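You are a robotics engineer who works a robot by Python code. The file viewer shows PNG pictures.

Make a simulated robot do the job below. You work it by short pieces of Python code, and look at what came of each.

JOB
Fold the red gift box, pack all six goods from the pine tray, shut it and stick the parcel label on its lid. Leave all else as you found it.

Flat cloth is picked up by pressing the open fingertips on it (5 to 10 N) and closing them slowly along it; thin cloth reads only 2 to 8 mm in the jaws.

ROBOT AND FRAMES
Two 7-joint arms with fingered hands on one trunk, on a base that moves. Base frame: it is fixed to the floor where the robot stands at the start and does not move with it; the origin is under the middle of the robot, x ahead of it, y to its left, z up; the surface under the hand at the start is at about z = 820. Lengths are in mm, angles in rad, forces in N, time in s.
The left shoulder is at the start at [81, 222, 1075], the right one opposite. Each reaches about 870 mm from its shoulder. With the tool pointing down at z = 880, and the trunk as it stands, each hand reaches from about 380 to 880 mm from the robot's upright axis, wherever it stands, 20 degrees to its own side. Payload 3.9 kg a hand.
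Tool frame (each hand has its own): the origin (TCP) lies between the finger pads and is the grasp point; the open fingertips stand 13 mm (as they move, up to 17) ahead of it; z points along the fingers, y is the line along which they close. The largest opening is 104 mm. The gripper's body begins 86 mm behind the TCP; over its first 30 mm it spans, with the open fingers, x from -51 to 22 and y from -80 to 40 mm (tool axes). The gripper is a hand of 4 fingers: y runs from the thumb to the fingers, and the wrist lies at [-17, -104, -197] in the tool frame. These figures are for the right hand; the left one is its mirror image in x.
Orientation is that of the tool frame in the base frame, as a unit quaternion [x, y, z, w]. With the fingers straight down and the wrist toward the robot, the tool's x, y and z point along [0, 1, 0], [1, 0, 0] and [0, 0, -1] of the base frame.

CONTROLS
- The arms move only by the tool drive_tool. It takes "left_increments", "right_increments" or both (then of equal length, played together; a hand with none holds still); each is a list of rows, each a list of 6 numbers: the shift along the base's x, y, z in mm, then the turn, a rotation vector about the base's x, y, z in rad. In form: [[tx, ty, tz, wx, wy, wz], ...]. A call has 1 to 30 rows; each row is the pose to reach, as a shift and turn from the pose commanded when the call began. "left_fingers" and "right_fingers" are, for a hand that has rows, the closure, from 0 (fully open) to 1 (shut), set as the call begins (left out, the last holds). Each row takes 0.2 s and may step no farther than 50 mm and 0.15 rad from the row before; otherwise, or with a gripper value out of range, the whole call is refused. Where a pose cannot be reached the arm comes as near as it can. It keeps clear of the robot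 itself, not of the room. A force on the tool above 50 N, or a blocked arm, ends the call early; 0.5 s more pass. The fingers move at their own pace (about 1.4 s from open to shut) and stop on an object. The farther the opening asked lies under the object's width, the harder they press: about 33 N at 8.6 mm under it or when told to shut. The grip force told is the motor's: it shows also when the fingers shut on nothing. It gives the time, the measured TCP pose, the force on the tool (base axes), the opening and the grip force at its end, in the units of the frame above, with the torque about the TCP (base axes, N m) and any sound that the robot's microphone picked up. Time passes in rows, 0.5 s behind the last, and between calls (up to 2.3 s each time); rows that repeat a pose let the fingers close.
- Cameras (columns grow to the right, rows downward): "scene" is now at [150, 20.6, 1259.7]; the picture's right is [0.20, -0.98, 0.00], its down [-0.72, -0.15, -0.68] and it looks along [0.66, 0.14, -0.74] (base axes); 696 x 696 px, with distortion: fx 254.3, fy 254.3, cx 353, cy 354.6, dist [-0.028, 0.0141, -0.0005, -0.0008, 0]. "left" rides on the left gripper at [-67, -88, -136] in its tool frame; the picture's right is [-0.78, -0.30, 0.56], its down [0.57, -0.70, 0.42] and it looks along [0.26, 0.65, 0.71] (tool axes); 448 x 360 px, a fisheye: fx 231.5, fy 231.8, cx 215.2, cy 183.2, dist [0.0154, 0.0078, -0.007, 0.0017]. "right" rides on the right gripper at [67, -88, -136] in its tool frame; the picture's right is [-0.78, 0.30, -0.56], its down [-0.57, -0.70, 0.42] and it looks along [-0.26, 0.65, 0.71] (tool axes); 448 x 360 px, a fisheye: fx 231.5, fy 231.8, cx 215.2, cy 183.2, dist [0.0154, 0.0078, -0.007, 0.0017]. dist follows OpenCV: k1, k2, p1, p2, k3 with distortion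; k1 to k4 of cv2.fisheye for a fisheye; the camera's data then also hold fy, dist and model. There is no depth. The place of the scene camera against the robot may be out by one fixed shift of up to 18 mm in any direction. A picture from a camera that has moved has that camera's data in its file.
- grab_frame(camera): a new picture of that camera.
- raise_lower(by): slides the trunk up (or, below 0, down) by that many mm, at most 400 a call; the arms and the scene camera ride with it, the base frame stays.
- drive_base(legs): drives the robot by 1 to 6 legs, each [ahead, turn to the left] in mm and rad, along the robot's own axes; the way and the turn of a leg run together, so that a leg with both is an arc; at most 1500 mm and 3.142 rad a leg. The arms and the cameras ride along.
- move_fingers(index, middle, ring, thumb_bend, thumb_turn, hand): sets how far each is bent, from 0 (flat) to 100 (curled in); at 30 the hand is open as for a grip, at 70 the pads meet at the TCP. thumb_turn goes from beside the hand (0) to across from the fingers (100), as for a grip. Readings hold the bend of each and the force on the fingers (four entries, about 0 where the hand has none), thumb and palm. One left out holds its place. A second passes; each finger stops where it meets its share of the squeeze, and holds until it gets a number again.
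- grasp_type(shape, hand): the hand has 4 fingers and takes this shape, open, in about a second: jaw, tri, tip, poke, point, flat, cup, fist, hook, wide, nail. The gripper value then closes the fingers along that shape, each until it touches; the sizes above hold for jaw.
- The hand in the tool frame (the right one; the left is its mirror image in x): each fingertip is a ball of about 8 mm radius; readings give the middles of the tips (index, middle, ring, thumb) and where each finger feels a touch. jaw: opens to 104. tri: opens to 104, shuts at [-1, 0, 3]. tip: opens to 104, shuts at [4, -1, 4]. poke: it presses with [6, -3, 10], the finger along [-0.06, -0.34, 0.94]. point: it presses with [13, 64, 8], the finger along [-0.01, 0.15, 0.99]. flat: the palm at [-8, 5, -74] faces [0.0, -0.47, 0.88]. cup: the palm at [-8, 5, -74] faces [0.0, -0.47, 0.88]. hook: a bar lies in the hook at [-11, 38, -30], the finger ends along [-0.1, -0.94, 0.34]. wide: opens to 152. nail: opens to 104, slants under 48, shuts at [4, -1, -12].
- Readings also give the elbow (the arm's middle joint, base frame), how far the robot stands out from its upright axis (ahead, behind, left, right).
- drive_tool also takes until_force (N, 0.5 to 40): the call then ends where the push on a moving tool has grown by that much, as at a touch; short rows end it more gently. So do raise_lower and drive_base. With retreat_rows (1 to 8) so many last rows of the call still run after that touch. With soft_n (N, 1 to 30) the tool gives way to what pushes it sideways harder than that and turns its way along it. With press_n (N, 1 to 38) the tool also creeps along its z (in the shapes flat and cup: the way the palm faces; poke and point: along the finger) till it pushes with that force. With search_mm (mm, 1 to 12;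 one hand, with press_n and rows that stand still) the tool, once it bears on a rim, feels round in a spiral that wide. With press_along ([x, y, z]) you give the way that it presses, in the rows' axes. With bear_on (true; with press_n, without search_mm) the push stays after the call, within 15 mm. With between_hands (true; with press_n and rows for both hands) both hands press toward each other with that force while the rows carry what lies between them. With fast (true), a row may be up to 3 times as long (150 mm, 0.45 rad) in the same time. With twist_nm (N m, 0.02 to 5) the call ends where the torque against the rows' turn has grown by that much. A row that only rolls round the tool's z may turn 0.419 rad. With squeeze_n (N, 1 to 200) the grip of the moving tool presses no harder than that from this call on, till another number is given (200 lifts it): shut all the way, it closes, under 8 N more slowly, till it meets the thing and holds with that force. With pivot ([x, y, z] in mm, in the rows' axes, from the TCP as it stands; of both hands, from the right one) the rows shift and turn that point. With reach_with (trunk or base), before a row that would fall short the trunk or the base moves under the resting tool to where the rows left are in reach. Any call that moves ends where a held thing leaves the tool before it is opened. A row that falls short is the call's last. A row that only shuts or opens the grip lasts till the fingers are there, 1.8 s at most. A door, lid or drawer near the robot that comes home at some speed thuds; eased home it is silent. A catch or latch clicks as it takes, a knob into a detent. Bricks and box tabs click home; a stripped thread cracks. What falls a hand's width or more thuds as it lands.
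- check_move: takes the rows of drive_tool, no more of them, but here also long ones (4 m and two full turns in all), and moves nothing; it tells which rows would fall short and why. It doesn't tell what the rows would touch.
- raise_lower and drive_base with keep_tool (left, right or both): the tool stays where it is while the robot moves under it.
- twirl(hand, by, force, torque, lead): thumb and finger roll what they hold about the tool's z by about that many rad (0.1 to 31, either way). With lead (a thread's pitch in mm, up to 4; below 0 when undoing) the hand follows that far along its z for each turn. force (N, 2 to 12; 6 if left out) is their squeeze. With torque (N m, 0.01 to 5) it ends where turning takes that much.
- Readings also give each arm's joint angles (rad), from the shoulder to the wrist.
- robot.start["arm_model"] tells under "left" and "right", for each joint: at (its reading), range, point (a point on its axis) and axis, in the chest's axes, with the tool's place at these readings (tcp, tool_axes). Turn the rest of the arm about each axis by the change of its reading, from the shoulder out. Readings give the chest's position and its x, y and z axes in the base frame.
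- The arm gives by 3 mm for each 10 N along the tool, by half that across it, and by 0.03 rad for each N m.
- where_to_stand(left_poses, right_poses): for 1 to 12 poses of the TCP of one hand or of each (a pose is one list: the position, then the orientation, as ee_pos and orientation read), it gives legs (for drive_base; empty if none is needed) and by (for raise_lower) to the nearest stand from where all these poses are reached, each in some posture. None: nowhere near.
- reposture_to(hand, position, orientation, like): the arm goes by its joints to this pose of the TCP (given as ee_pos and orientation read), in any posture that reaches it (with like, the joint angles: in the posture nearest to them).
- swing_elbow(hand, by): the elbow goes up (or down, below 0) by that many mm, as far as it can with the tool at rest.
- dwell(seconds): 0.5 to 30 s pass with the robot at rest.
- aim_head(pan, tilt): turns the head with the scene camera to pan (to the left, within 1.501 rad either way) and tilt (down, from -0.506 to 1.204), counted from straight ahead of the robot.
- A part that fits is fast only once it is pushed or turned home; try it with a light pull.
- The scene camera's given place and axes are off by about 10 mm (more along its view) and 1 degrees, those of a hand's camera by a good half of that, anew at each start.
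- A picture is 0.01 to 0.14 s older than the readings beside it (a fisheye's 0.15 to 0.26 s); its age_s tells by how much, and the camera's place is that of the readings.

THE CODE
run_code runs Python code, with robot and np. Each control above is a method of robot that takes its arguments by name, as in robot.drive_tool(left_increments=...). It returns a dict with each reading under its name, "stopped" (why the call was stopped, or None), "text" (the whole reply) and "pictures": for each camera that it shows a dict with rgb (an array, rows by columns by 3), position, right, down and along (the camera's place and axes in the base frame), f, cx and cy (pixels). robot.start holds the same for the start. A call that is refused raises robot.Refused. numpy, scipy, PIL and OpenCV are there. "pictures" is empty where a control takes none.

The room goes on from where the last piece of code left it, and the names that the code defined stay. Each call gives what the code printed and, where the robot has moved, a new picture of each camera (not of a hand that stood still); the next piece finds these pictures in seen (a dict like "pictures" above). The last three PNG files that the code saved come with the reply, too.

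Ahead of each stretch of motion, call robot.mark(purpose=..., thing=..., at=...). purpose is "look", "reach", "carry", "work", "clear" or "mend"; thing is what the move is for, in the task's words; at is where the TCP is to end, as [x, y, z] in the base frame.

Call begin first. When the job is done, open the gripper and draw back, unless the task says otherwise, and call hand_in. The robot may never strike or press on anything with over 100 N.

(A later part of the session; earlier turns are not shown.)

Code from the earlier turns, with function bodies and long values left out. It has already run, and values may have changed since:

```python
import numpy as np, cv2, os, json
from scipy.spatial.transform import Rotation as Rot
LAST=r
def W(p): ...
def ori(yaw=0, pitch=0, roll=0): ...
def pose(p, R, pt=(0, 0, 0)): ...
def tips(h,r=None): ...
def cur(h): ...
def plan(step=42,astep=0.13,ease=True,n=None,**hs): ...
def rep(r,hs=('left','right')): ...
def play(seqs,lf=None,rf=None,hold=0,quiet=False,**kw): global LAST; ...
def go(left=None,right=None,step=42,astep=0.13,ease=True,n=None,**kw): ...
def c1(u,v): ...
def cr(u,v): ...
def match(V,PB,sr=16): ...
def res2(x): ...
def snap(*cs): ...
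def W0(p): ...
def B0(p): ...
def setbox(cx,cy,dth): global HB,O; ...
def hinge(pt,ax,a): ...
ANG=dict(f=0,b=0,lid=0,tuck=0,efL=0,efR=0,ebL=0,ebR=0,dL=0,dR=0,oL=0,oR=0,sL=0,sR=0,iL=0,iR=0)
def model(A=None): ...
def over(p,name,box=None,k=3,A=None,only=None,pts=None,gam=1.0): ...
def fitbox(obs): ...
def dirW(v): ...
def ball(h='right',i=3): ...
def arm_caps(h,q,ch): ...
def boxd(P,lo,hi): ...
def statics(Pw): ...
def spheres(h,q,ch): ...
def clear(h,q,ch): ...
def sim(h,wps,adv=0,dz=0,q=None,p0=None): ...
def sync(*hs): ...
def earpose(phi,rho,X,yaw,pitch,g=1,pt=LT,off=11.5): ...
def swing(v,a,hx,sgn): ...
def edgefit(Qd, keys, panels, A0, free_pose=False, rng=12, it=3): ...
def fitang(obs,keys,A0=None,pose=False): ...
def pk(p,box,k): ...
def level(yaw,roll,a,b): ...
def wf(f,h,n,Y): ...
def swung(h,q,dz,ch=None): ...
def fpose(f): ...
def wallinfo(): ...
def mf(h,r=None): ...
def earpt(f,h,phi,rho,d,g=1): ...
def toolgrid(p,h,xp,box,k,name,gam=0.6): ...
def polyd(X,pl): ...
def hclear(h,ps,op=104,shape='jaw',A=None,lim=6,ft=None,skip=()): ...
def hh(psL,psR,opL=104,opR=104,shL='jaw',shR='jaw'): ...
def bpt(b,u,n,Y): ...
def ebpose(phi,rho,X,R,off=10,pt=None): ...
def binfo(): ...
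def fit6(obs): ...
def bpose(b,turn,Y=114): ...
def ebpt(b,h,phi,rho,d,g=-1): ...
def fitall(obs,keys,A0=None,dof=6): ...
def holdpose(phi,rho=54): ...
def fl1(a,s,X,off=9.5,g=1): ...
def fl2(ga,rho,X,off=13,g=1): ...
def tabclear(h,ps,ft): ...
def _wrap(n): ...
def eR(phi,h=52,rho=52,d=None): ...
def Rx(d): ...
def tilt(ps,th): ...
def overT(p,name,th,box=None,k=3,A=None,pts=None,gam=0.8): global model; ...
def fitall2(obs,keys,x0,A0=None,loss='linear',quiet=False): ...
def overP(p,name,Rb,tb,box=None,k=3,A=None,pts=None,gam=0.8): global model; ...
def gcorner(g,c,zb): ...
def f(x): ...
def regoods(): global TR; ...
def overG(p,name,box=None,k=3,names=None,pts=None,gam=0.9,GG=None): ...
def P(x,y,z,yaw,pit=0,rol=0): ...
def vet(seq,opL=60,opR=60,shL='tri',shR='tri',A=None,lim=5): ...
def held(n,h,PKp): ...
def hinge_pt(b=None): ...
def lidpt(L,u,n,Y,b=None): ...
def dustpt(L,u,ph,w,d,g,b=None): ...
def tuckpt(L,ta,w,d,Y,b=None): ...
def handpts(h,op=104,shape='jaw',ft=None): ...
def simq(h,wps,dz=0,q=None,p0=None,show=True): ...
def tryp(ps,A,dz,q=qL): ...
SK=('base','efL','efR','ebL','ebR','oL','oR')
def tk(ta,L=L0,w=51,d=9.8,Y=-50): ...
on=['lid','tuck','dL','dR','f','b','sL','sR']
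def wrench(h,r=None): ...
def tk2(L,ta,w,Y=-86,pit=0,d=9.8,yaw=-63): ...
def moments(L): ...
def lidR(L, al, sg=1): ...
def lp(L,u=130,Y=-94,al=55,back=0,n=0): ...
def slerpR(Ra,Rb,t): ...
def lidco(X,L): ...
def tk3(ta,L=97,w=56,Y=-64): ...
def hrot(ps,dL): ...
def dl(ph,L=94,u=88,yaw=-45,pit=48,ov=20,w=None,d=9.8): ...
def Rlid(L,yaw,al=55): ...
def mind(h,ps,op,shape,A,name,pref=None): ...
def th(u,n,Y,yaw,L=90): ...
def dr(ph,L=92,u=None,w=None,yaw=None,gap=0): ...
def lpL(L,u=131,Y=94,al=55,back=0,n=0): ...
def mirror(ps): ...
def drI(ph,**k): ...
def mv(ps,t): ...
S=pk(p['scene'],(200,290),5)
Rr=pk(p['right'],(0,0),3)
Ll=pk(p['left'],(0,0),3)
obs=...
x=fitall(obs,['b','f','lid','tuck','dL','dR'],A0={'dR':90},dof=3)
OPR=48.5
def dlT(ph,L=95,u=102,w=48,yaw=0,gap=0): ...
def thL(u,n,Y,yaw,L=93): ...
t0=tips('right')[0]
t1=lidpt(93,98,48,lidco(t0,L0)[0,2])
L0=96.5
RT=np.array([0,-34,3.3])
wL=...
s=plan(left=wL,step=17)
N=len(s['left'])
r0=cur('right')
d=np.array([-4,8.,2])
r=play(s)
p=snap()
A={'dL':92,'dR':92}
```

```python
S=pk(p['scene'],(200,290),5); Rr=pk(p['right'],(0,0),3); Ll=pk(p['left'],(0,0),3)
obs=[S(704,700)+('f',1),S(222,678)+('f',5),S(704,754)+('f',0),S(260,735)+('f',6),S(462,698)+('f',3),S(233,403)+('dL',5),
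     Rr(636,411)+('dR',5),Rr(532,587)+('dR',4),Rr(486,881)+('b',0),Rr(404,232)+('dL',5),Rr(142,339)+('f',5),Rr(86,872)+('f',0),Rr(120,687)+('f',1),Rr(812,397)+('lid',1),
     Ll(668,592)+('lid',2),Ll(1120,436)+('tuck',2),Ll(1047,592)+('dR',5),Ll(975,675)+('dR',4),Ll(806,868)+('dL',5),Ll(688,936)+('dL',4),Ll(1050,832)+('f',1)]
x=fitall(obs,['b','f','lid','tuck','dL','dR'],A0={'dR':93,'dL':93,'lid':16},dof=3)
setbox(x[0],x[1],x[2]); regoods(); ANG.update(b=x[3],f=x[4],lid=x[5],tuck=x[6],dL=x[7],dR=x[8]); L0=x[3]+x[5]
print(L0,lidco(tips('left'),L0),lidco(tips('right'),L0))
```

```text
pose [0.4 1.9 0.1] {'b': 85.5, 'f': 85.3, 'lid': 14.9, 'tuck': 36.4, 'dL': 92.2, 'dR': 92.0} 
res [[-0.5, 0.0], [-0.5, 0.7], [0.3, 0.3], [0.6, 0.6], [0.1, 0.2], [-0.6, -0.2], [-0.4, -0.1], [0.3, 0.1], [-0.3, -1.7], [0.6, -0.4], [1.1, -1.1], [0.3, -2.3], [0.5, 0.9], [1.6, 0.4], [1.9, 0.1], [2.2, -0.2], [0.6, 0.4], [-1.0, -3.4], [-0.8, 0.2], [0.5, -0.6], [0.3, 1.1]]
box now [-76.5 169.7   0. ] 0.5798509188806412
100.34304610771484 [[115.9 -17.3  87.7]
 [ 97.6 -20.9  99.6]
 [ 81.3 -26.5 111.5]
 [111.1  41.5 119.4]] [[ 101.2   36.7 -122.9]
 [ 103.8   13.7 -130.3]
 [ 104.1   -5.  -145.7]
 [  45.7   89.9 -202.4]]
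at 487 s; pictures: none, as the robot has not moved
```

```python
l0=cur('left'); r0=cur('right'); tR0=tips('right')[0]; cR=lidco(tR0,L0)[0]; Lbase=L0
def swL(L):
    t=min(1,(L-Lbase)/14); a=hrot(l0,L-Lbase); n=lidpt(L,0,1,0)-lidpt(L,0,0,0)
    return (a[0]+n*8*t+[0,-0.8*t,0],a[1])
def swR(L):
    t=min(1,(L-Lbase)/25); X=lidpt(L,cR[0]+8*t,cR[1]+8*t,cR[2]+1.8*min(1,2*t)); return (r0[0]+X-tR0,r0[1])
q=simq('left',[swL(122),swL(143)]); q=simq('right',[swR(122),swR(143)])
for L in (122,143): print(hclear('left',swL(L),OPR,'jaw',A={'lid':L-ANG['b']},lim=8),hclear('right',swR(L),101,'jaw',A={'lid':L-ANG['b']},lim=8))
robot.mark(purpose='work',thing='lid of the red gift box',at=[float(v) for v in W(swL(143)[0])])
Ls=Lbase+(124-Lbase)*np.array([0.08,0.24,0.43,0.62,0.8,0.94,1])
r=play({'left':[swL(L) for L in Ls],'right':[swR(L) for L in Ls]}); moments(124); print(lidco(tips('left'),124),lidco(tips('right'),124)[0])
p=snap()
A={'lid':124-ANG['b']}
over(p['scene'],'s.png',(200,290,400,460),5,A=A,only=on,gam=0.7)
over(p['right'],'r.png',None,3,A=A,only=on,gam=0.7)
over(p['left'],'l.png',None,3,A=A,only=on,gam=0.7)
```

```text
left [ 15. 107. 164.] err 0.0/0.0 q [0.3, 0.71, -0.24, 1.03, -0.94, 1.16, 2.1] elb [-391.  248.  283.] {}
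left [-12. 107. 132.] err 0.0/0.0 q [0.16, 0.57, -0.11, 1.04, -0.87, 1.21, 1.62] elb [-425.  221.  251.] {}
right [ -24. -162.  115.] err 0.0/0.0 q [0.28, 0.81, -0.95, 1.76, -0.1, 0.06, 0.79] elb [-379. -563.  286.] {}
right [ -44. -162.   76.] err 0.0/0.0 q [0.18, 0.74, -0.93, 1.7, -0.13, 0.11, 0.72] elb [-404. -550.  266.] {'goods': (45, 'wrist')}
{'idxT-lid': 4, 'midT-lid': 7, 'th3-dL': 6, 'thT-dL': -3} {'idx2-dR': 0, 'idx3-dR': -3, 'idxT-dR': -5, 'midT-dR': 7}
{'idxT-lid': 4, 'midT-lid': 7, 'th3-dL': 6, 'thT-dL': -3} {'idx2-dR': 0, 'idx3-dR': -3, 'idxT-dR': -5, 'midT-dR': 7}
   left_touch [[-10.6, 26.9, 7.5], None, None, [-3.8, -30.8, 9.1]]
   right_touch [[16.0, 55.0, 12.3], None, None, None]
   left joints allow a turn about the tool's z of [0.698, -0.698]
   right joints allow a turn about the tool's z of [1.222, -5.061]
t=489.2 left: tcp [ 10.6 106.8 160.3] dev [-1.2 -0.3 -0.7] F [0.5 1.5 2.8] w 50.3 ff [2.1, 0.0, 0.1, 0.0, 1.4, 0.0] elb [-397.6  244.1  278.6]
t=489.2 right: tcp [ -27.1 -162.4  114.2] dev [ 0.5 -0.7  2.3] F [-0.3 -2.3 -0.8] w 99.9 ff [1.7, 0.0, 0.0, 0.1, 0.0, 0.1] elb [-384.6 -562.5  284.3]
left F on card [-0.5 -1.5 -2.8] hinge 263 crease -46 yaw 41
right F on card [0.3 2.3 0.8] hinge -118 crease -8 yaw 8
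[[117.1 -12.4  86. ]
 [ 99.2 -14.5  98.1]
 [ 83.  -20.  110. ]
 [112.8  48.1 116.8]] [ 108.7   44.3 -121.1]
at 489 s; pictures: scene, right, left, s.png, r.png, l.png
```

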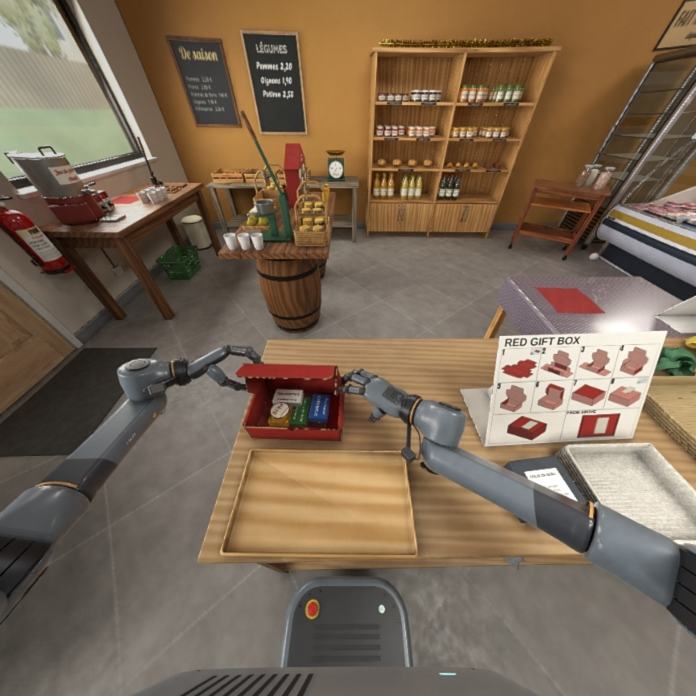

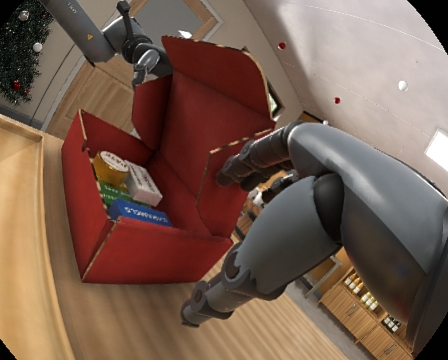

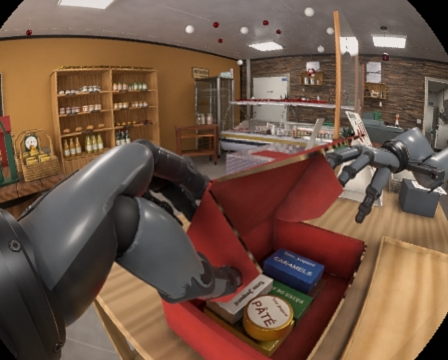

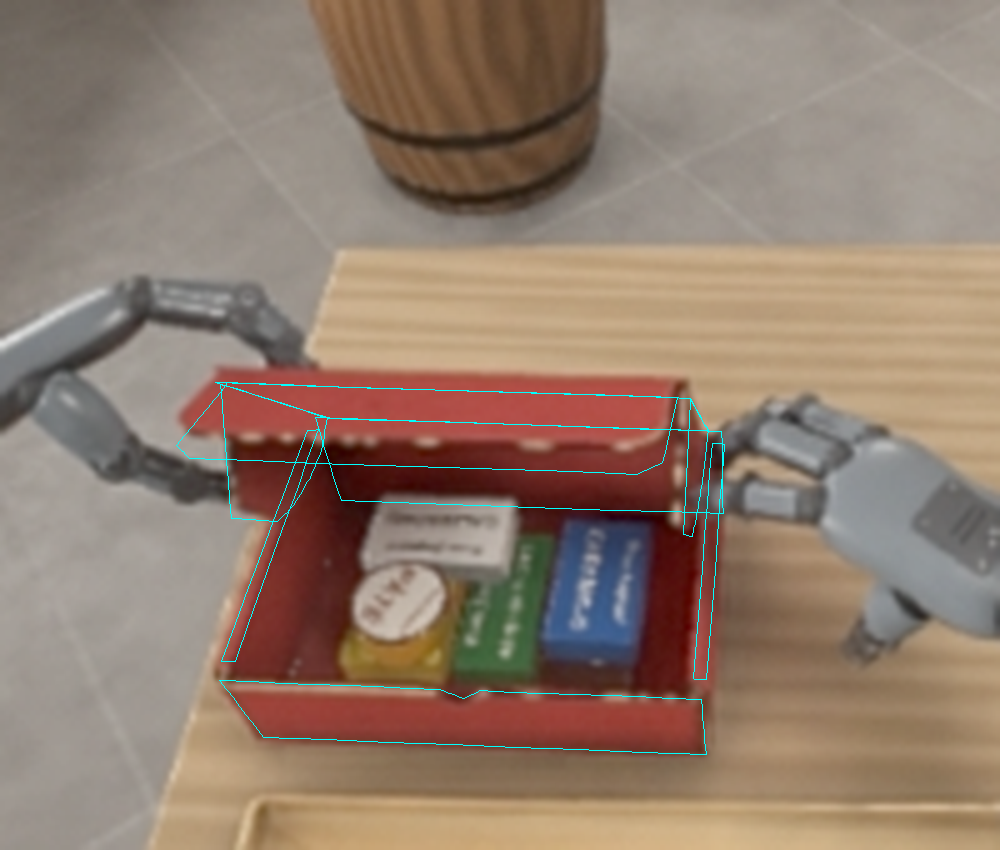

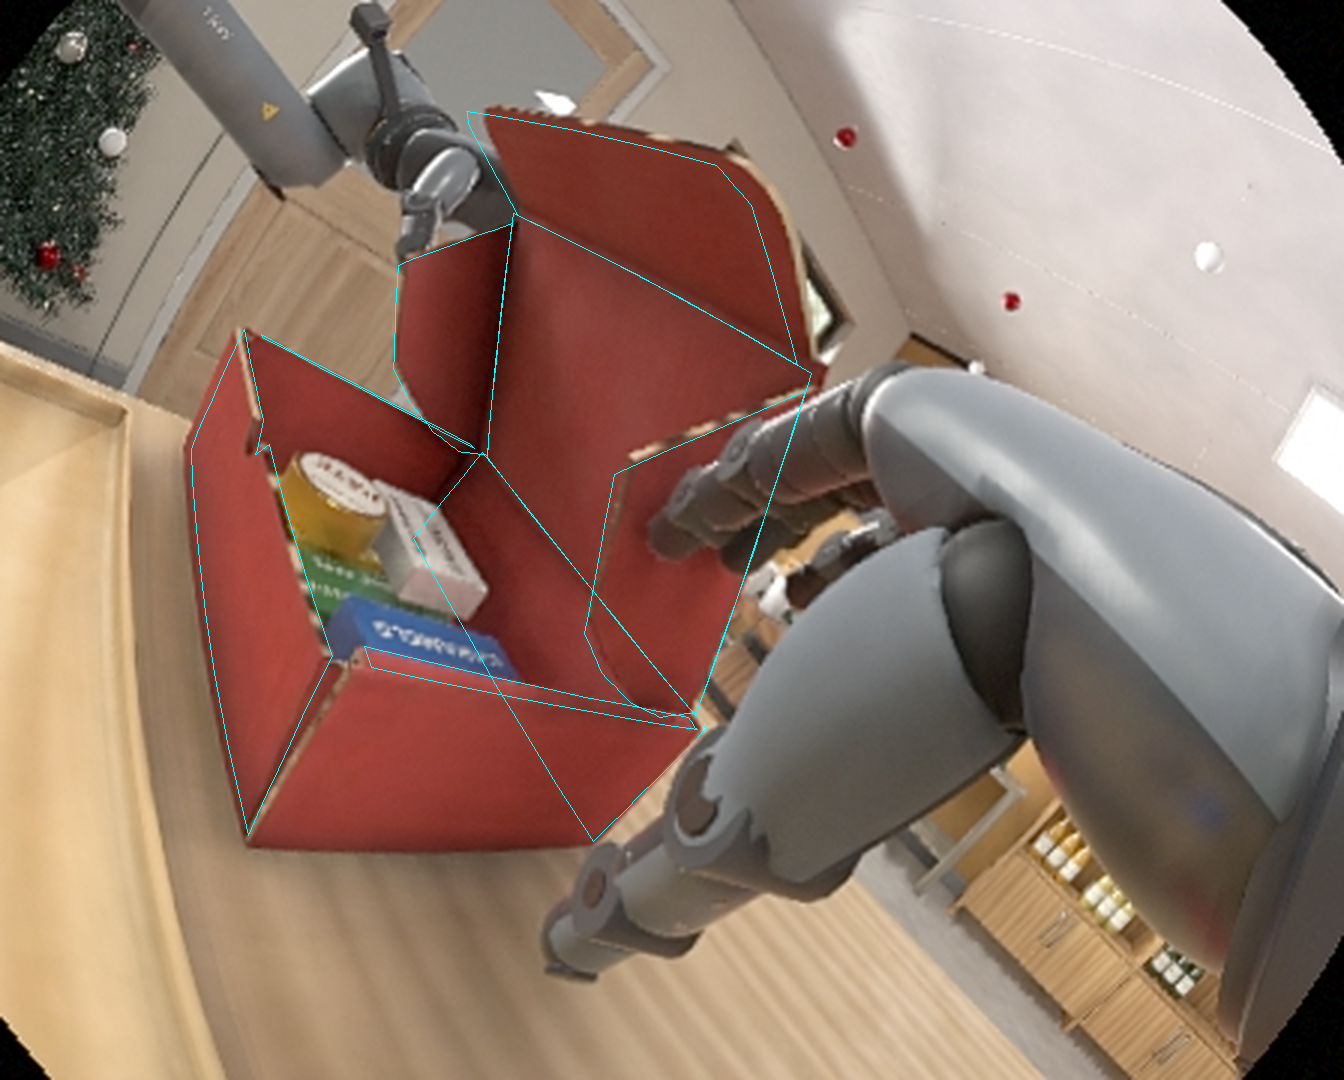

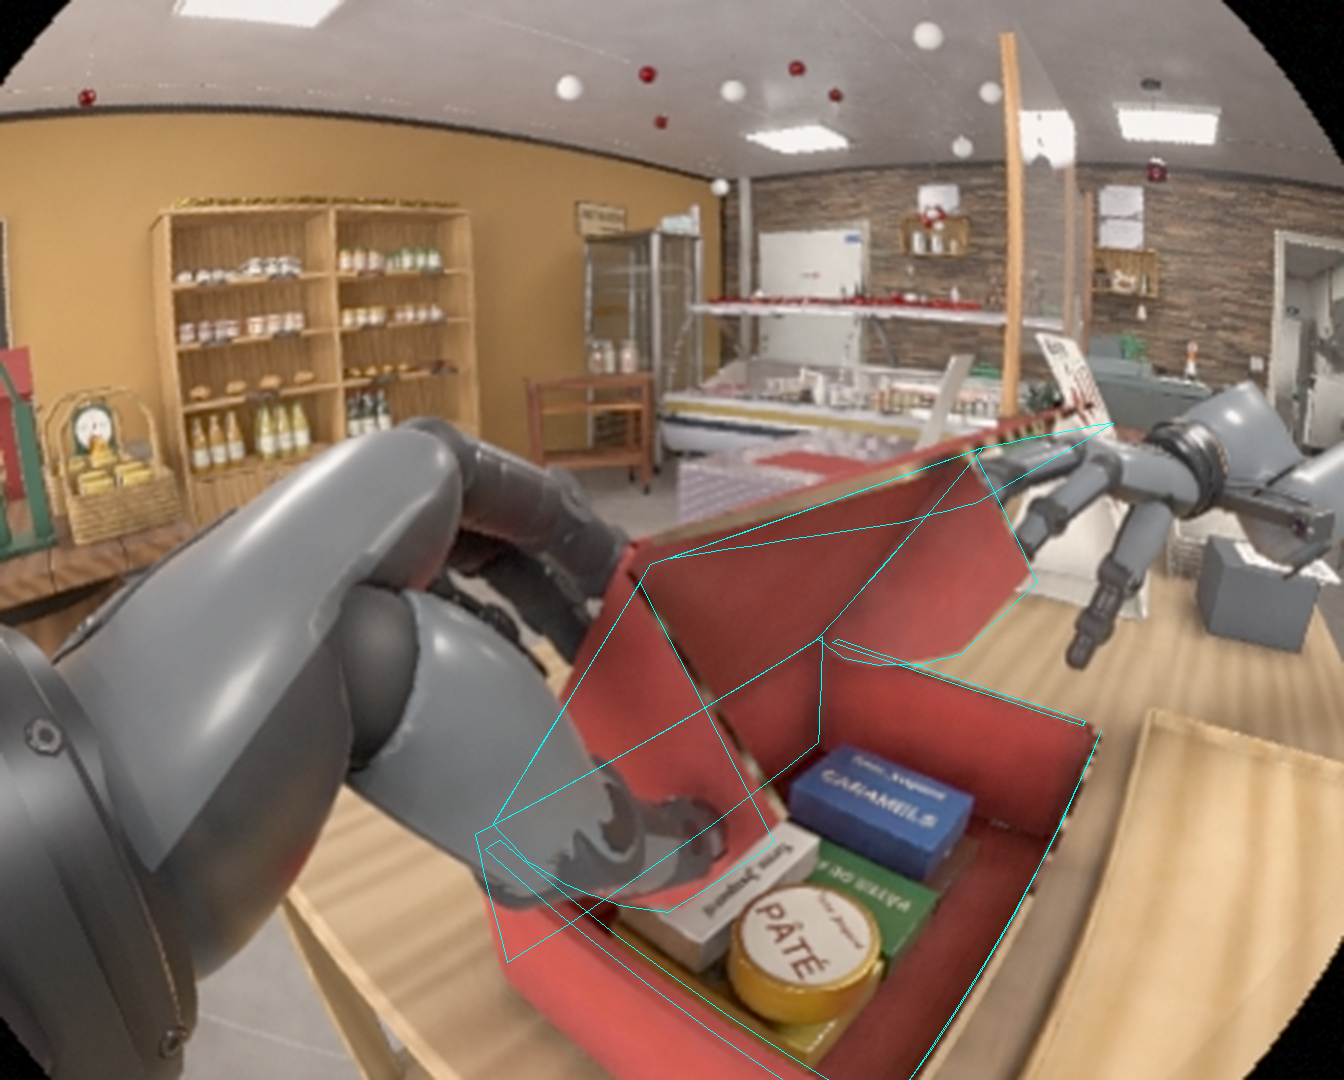

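```python
ftR=np.array(LAST['right_fingertips'][0]); r1=cur('right'); tR1=r1[0]+r1[1]@ftR; c1=lidco(tR1,124)[0]
def swR2(L):
    t=(L-124)/23; R=r1[1]@Rot.from_euler('x',11*t,degrees=True).as_matrix()
    return pose(lidpt(L,c1[0]+2*t,c1[1]+1*t,c1[2]),R,ftR)
print(swR2(147)[0]+swR2(147)[1]@[0,-60,2], np.degrees(np.arccos(-swR2(147)[1][2,2])))
Ls=124+23*np.array([0.08,0.24,0.43,0.62,0.8,0.94,1])
r=play({'left':[swL(L) for L in Ls],'right':[swR2(L) for L in Ls]}); moments(146); print(lidco(tips('left'),146),lidco(tips('right'),146)[0])
p=snap()
A={'lid':145-ANG['b']}
over(p['scene'],'s.png',(200,290,400,460),5,A=A,only=on,gam=0.7)
over(p['right'],'r.png',None,3,A=A,only=on,gam=0.7)
over(p['left'],'l.png',None,3,A=A,only=on,gam=0.7)
```

```text
[ -79.7 -208.2   48.4] 26.999999999999996
   left_touch [[-11.6, 26.4, 5.9], None, None, [-2.3, -28.3, 8.9]]
   right_touch [[17.2, 65.5, 6.9], None, None, None]
   left joints allow a turn about the tool's z of [4.712, -2.269]
   right joints allow a turn about the tool's z of [1.745, -5.236]
t=491.2 left: tcp [-16.1 105.5 125.2] dev [-0.5 -1.6 -0.1] F [1.2 1.5 3.1] w 45.6 ff [2.3, 0.0, 0.0, 0.0, 1.8, 0.1] elb [-429.   214.3  245.6]
t=491.2 right: tcp [ -48.4 -164.7   78.6] dev [1.  0.6 1.1] F [ 0.5 -1.6 -2.1] w 102.7 ff [2.0, 0.0, 0.0, 0.0, 0.0, 0.0] elb [-353.4 -574.3  314.8]
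left F on card [-1.2 -1.5 -3.1] hinge 409 crease -87 yaw 157
right F on card [-0.5  1.6  2.1] hinge -246 crease -20 yaw -129
[[117.6 -11.4  84.7]
 [100.2 -13.1  96.9]
 [ 84.  -12.3 112.9]
 [111.3  46.2 115.8]] [ 109.5   42.4 -113.7]
at 491 s; pictures: scene, right, left, s.png, r.png, l.png
```

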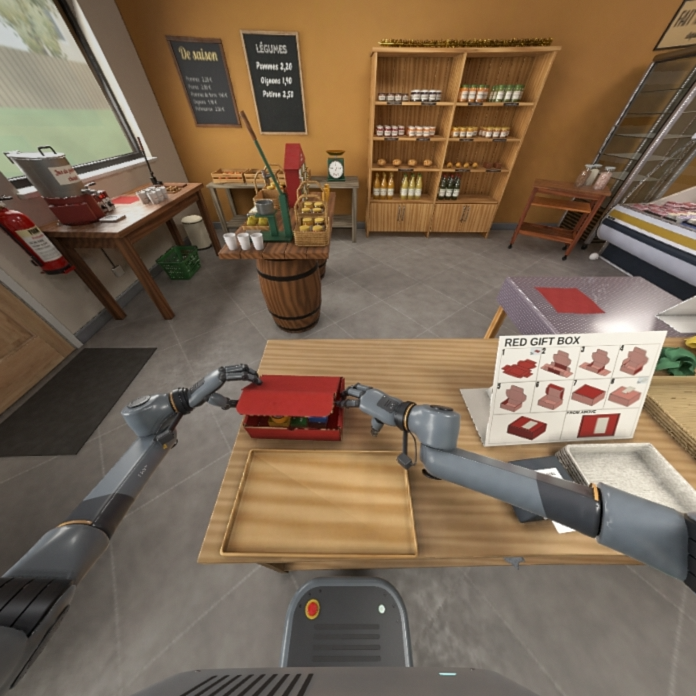

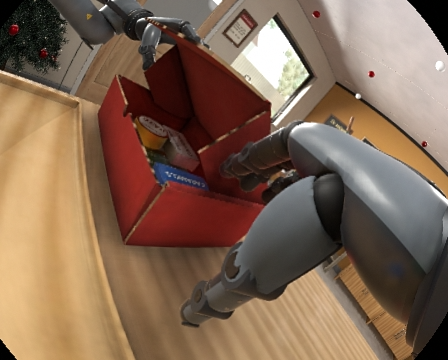

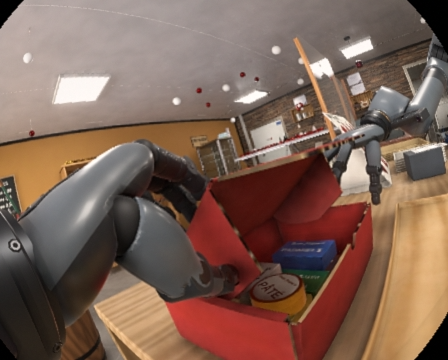

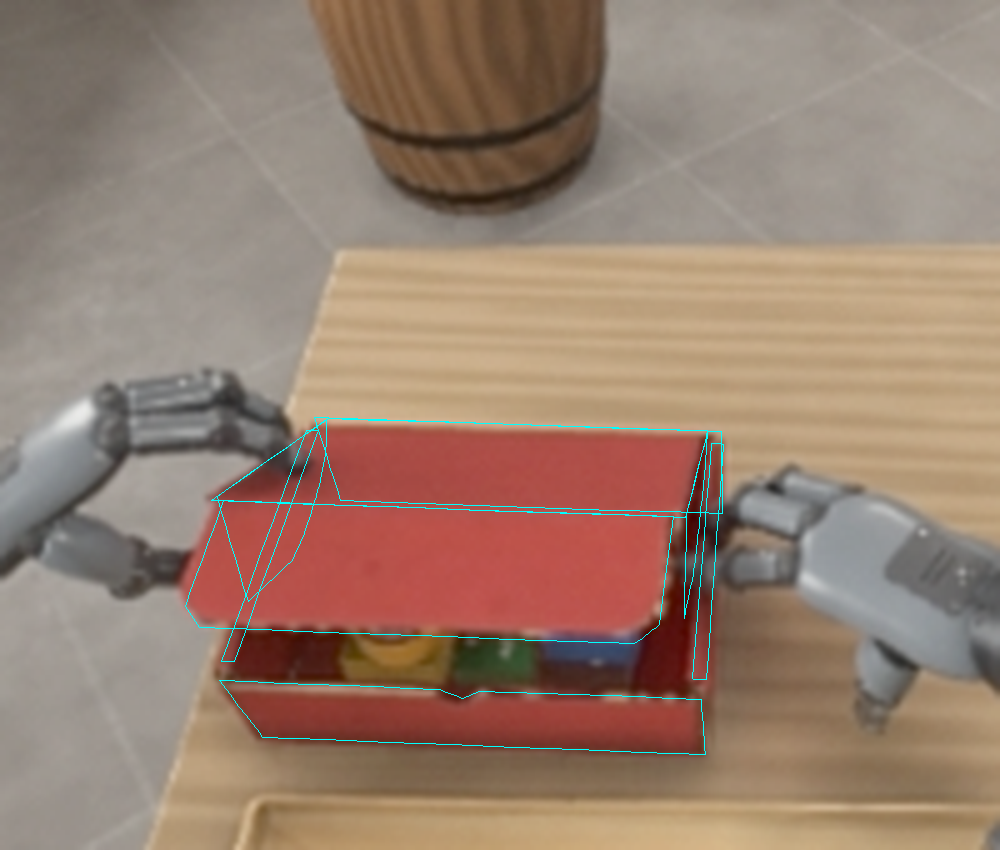

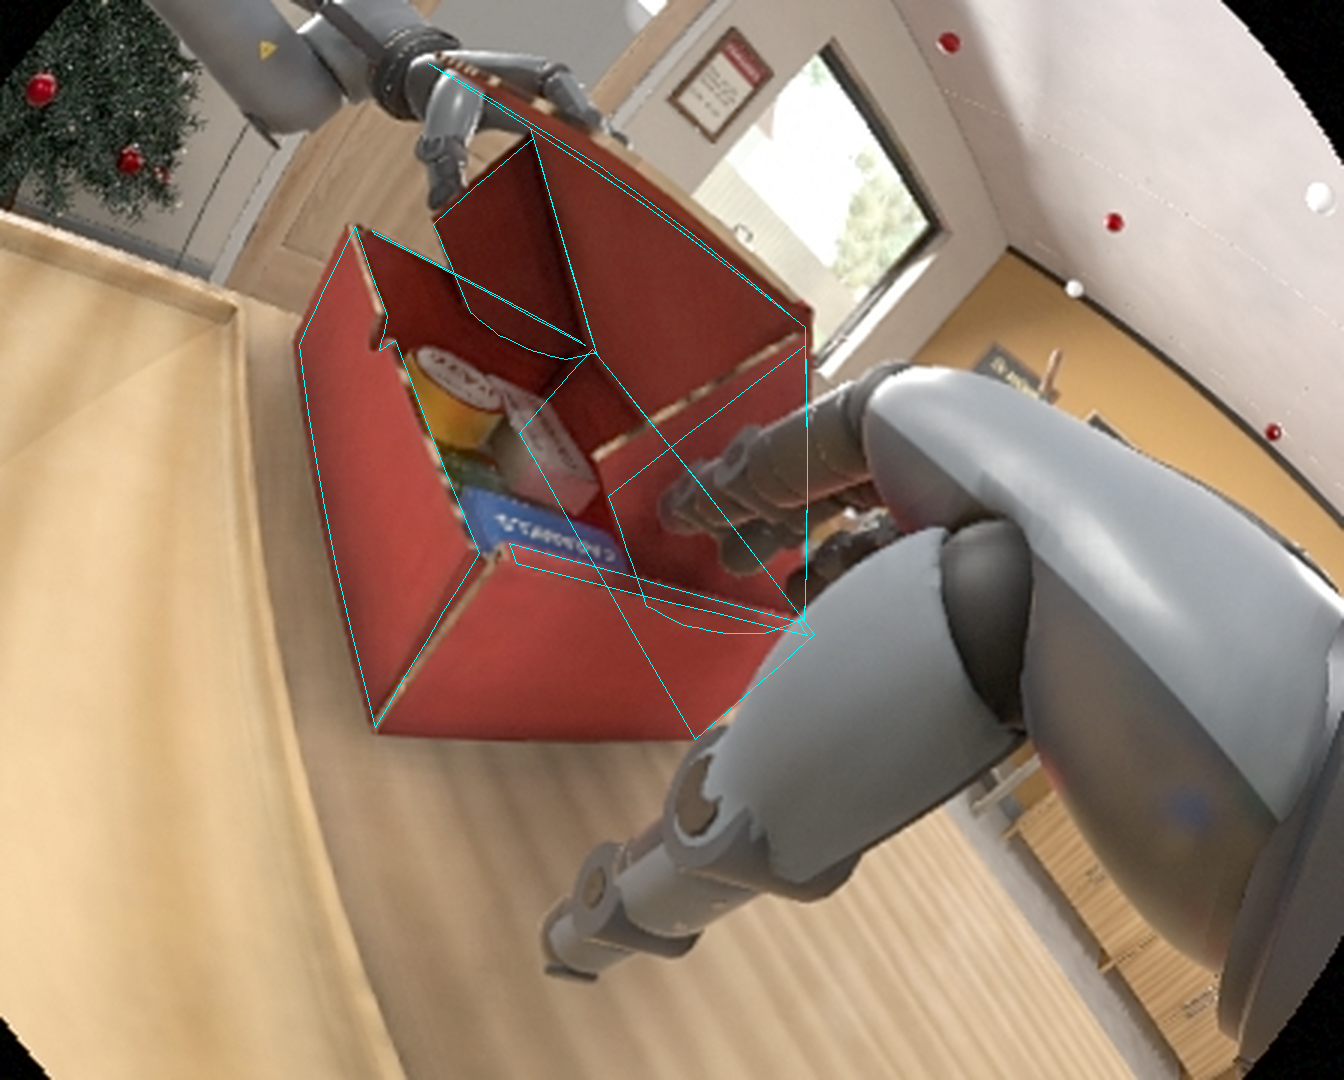

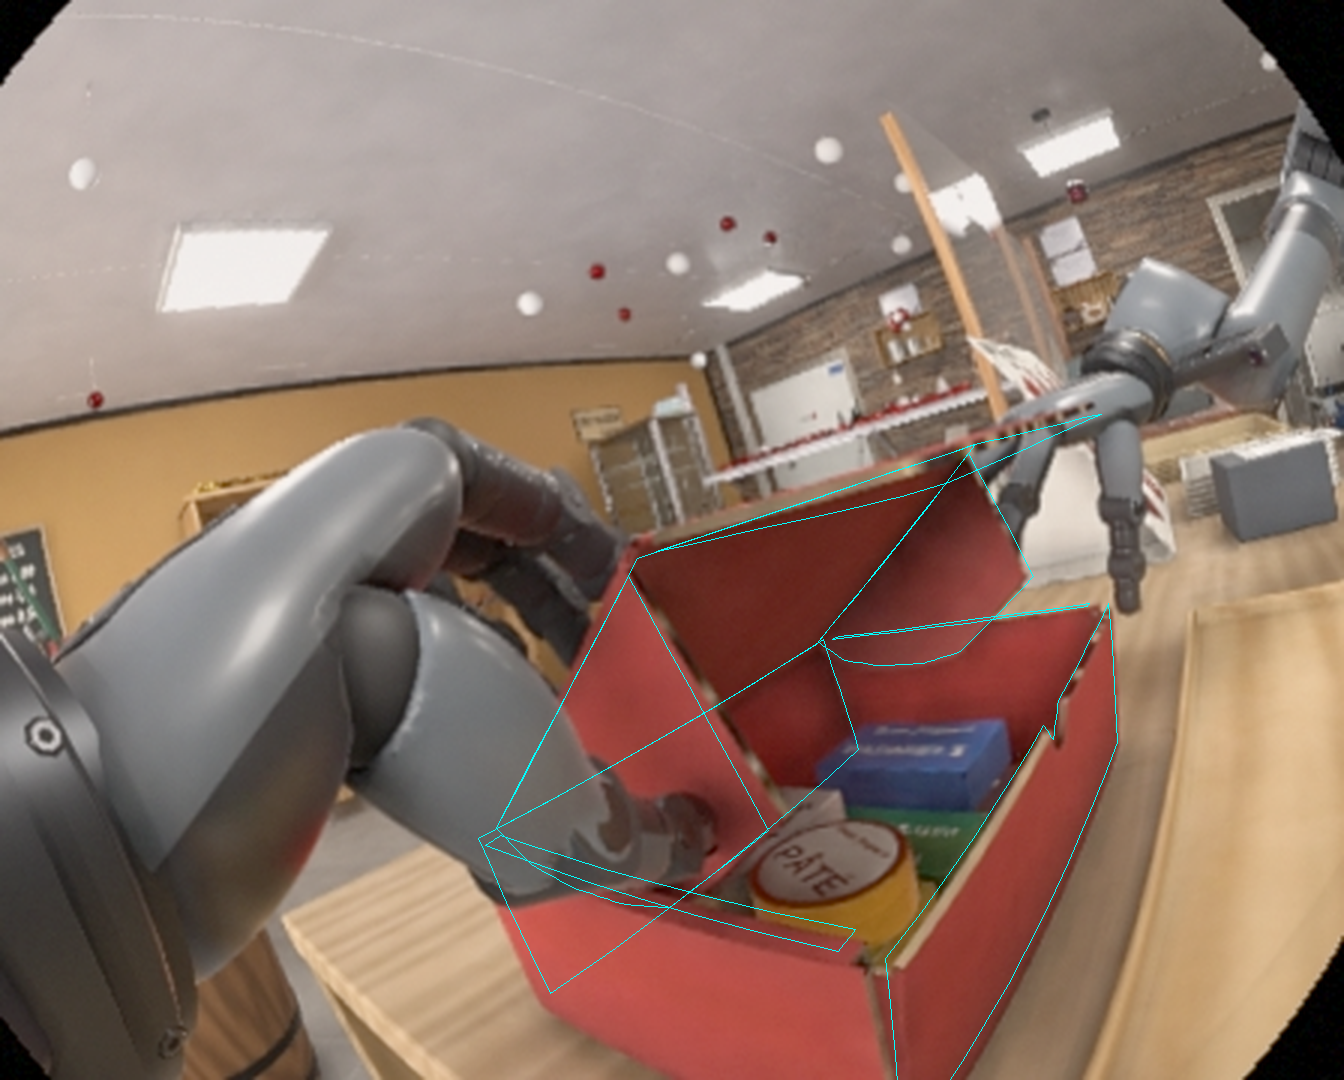

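```python
L0=144.5; ANG.update(lid=L0-ANG['b'],dL=90,dR=90,tuck=36)
RT0=np.array([0,-59.5,1.5])
def tkR(L,ta,w=52,Y=0,d=9.5,yaw=5,pit=17): return pose(tuckpt(L,ta,w,d,Y),ori(yaw,pit,0),RT0)
pr,Rr0=cur('right'); Rt=ori(5,17,0)
wR=[(pr+[0,-22,16],slerpR(Rr0,Rt,0.05)),(pr+[2,-14,95],slerpR(Rr0,Rt,0.45)),pose((-92,-105,203),slerpR(Rr0,Rt,0.8),RT0),pose((-92,-20,196),Rt,RT0),tkR(L0,37),tkR(L0,48),tkR(L0+0.5,60)]
sR=plan(right=wR,step=34)
vet(sR,46,103,'jaw','jaw',lim=7)
q=simq('right',wR+[tkR(150,80),tkR(156,95,w=48),tkR(161,97,w=42)])
for st in ((145,60,52),(148,75,51),(152,88,50),(156,96,47),(161,97,42)):
    A={'lid':st[0]-ANG['b'],'tuck':st[1]}; M=model(A)['tuck']
    print(st,'thumb',tuckpt(*st,9.5,0).round(),'tuck tip',M[2].round()[[0,2]],hclear('right',tkR(*st),103,'jaw',A=A,lim=8))
```

```text
10 right [-36.   5. 184.] {'th3-tuck': -1, 'thT-tuck': -9}
11 right [-35.   5. 170.] {'th2-tuck': -7, 'th3-tuck': -6, 'thT-tuck': 5}
rows 12 hand-hand (61, 'idx3', 'idxT', 11)
right [ -49. -187.   93.] err 0.0/0.0 q [0.36, 0.97, -1.1, 1.88, -0.05, -0.14, 0.88] elb [-368. -589.  323.] {}
right [ -47. -179.  172.] err 0.0/0.0 q [0.36, 0.93, -1.0, 2.17, -0.07, -0.74, 1.05] elb [-366. -582.  316.] {}
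right [-38. -91. 224.] err 0.0/0.0 q [0.58, 0.49, -1.08, 2.06, -0.13, -1.36, 1.16] elb [-297. -466.  276.] {}
right [-36. -15. 215.] err 0.0/0.0 q [0.71, 0.17, -1.15, 1.75, -0.2, -1.56, 1.3] elb [-275. -368.  276.] {}
right [-36.   5. 192.] err 0.0/0.0 q [0.72, 0.12, -1.19, 1.65, -0.22, -1.51, 1.35] elb [-277. -353.  275.] {}
right [-36.   5. 182.] err 0.0/0.0 q [0.71, 0.12, -1.2, 1.63, -0.22, -1.49, 1.37] elb [-279. -354.  273.] {}
right [-35.   5. 170.] err 0.0/0.0 q [0.7, 0.13, -1.22, 1.61, -0.24, -1.47, 1.39] elb [-281. -355.  271.] {}
right [-32.   5. 138.] err 0.0/0.0 q [0.68, 0.13, -1.25, 1.53, -0.26, -1.4, 1.44] elb [-286. -356.  267.] {}
right [-23.   5. 115.] err 0.0/0.0 q [0.68, 0.12, -1.27, 1.46, -0.27, -1.34, 1.47] elb [-288. -354.  266.] {}
right [-22.   5. 106.] err 0.0/0.0 q [0.68, 0.11, -1.27, 1.43, -0.28, -1.31, 1.49] elb [-289. -353.  265.] {}
(145, 60, 52) thumb [-91.   0. 151.] tuck tip [-101.  136.] {'thT-tuck': -1}
(148, 75, 51) thumb [-89.   0. 130.] tuck tip [-94. 112.] {'thT-tuck': -1}
(152, 88, 50) thumb [-83.   0. 110.] tuck tip [-84.  90.] {'th3-tuck': 7, 'thT-tuck': -1}
(156, 96, 47) thumb [-78.   0.  97.] tuck tip [-76.  75.] {'th3-tuck': 6, 'thT-tuck': -1}
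(161, 97, 42) thumb [-78.   0.  87.] tuck tip [-74.  60.] {'thT-f': 8, 'th3-tuck': 5, 'thT-tuck': 0}
at 491 s; pictures: none, as the robot has not moved
```

```python
robot.mark(purpose='reach',thing='tuck flap of the lid',at=[float(v) for v in W(wR[4][0])])
sA=plan(right=wR[:4]+[tkR(L0,36,d=14)],step=36)
r=play(sA); rep(r,['left'])
robot.mark(purpose='work',thing='tuck flap of the lid',at=[float(v) for v in W(wR[-1][0])])
r=go(right=wR[-2:],step=12); rep(r,['left']); moments(L0); print(tips('right')[3],lidco(tips('left'),L0))
p=snap()
A={'tuck':59}
over(p['scene'],'s.png',(200,290,400,460),5,A=A,only=on,gam=0.7)
over(p['right'],'r.png',None,3,A=A,only=on,gam=0.7)
over(p['left'],'l.png',None,3,A=A,only=on,gam=0.7)
```

```text
left_touch [[-11.1, 26.9, 6.0], None, None, [-2.7, -29.3, 8.4]]
   right joints allow a turn about the tool's z of [0.698, -4.363]
t=494.1 right: tcp [-35.4   6.4 200.2] dev [-0.   1.5  2.6] F [ 0.8 -0.5 -0.2] w 103.9 ff [0.0, 0.0, 0.1, 0.1, 0.0, 0.0] elb [-264.6 -356.1  283.8]
   left_touch [[-11.1, 26.9, 6.0], None, None, [-2.7, -29.3, 8.4]]
   right joints allow a turn about the tool's z of [0.698, -4.363]
t=494.1 left: tcp [-17.3 106.  123.3] dev [-1.7 -1.  -2. ] F [-0.2  1.4  2.5] w 46.7 ff [1.7, 0.0, 0.1, 0.1, 1.7, 0.0] elb [-429.   214.3  245.6]
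   left_touch [None, None, None, [-2.9, -29.8, 7.8]]
   right_touch [None, None, None, [0.0, -60.6, 8.5]]
   right joints allow a turn about the tool's z of [0.698, -3.491]
t=495.4 right: tcp [-36.1   4.3 172.9] dev [-0.9 -0.7  3.3] F [-1.   0.5  2.3] w 103.9 ff [0.1, 0.1, 0.0, 0.1, 2.3, 0.0] elb [-271.7 -359.2  276.4]
   left_touch [None, None, None, [-2.9, -29.8, 7.8]]
   right_touch [None, None, None, [0.0, -60.6, 8.5]]
   right joints allow a turn about the tool's z of [0.698, -3.491]
t=495.4 left: tcp [-18.7 105.1 123.9] dev [-3.2 -2.  -1.4] F [ 1.   1.2 -1.1] w 47.0 ff [0.0, 0.1, 0.0, 0.1, 1.3, 0.0] elb [-428.1  216.4  241.6]
left F on card [-1.  -1.2  1.1] hinge -93 crease -40 yaw 172
right F on card [ 1.  -0.5 -2.3] hinge 308 crease 111 yaw 83
[-93.7  -1.  154.8] [[118.   -3.4  85.4]
 [102.1  -7.8  96.9]
 [ 84.8 -10.9 110.4]
 [111.5  53.8 116.1]]
at 495 s; pictures: scene, right, s.png, r.png, l.png
```

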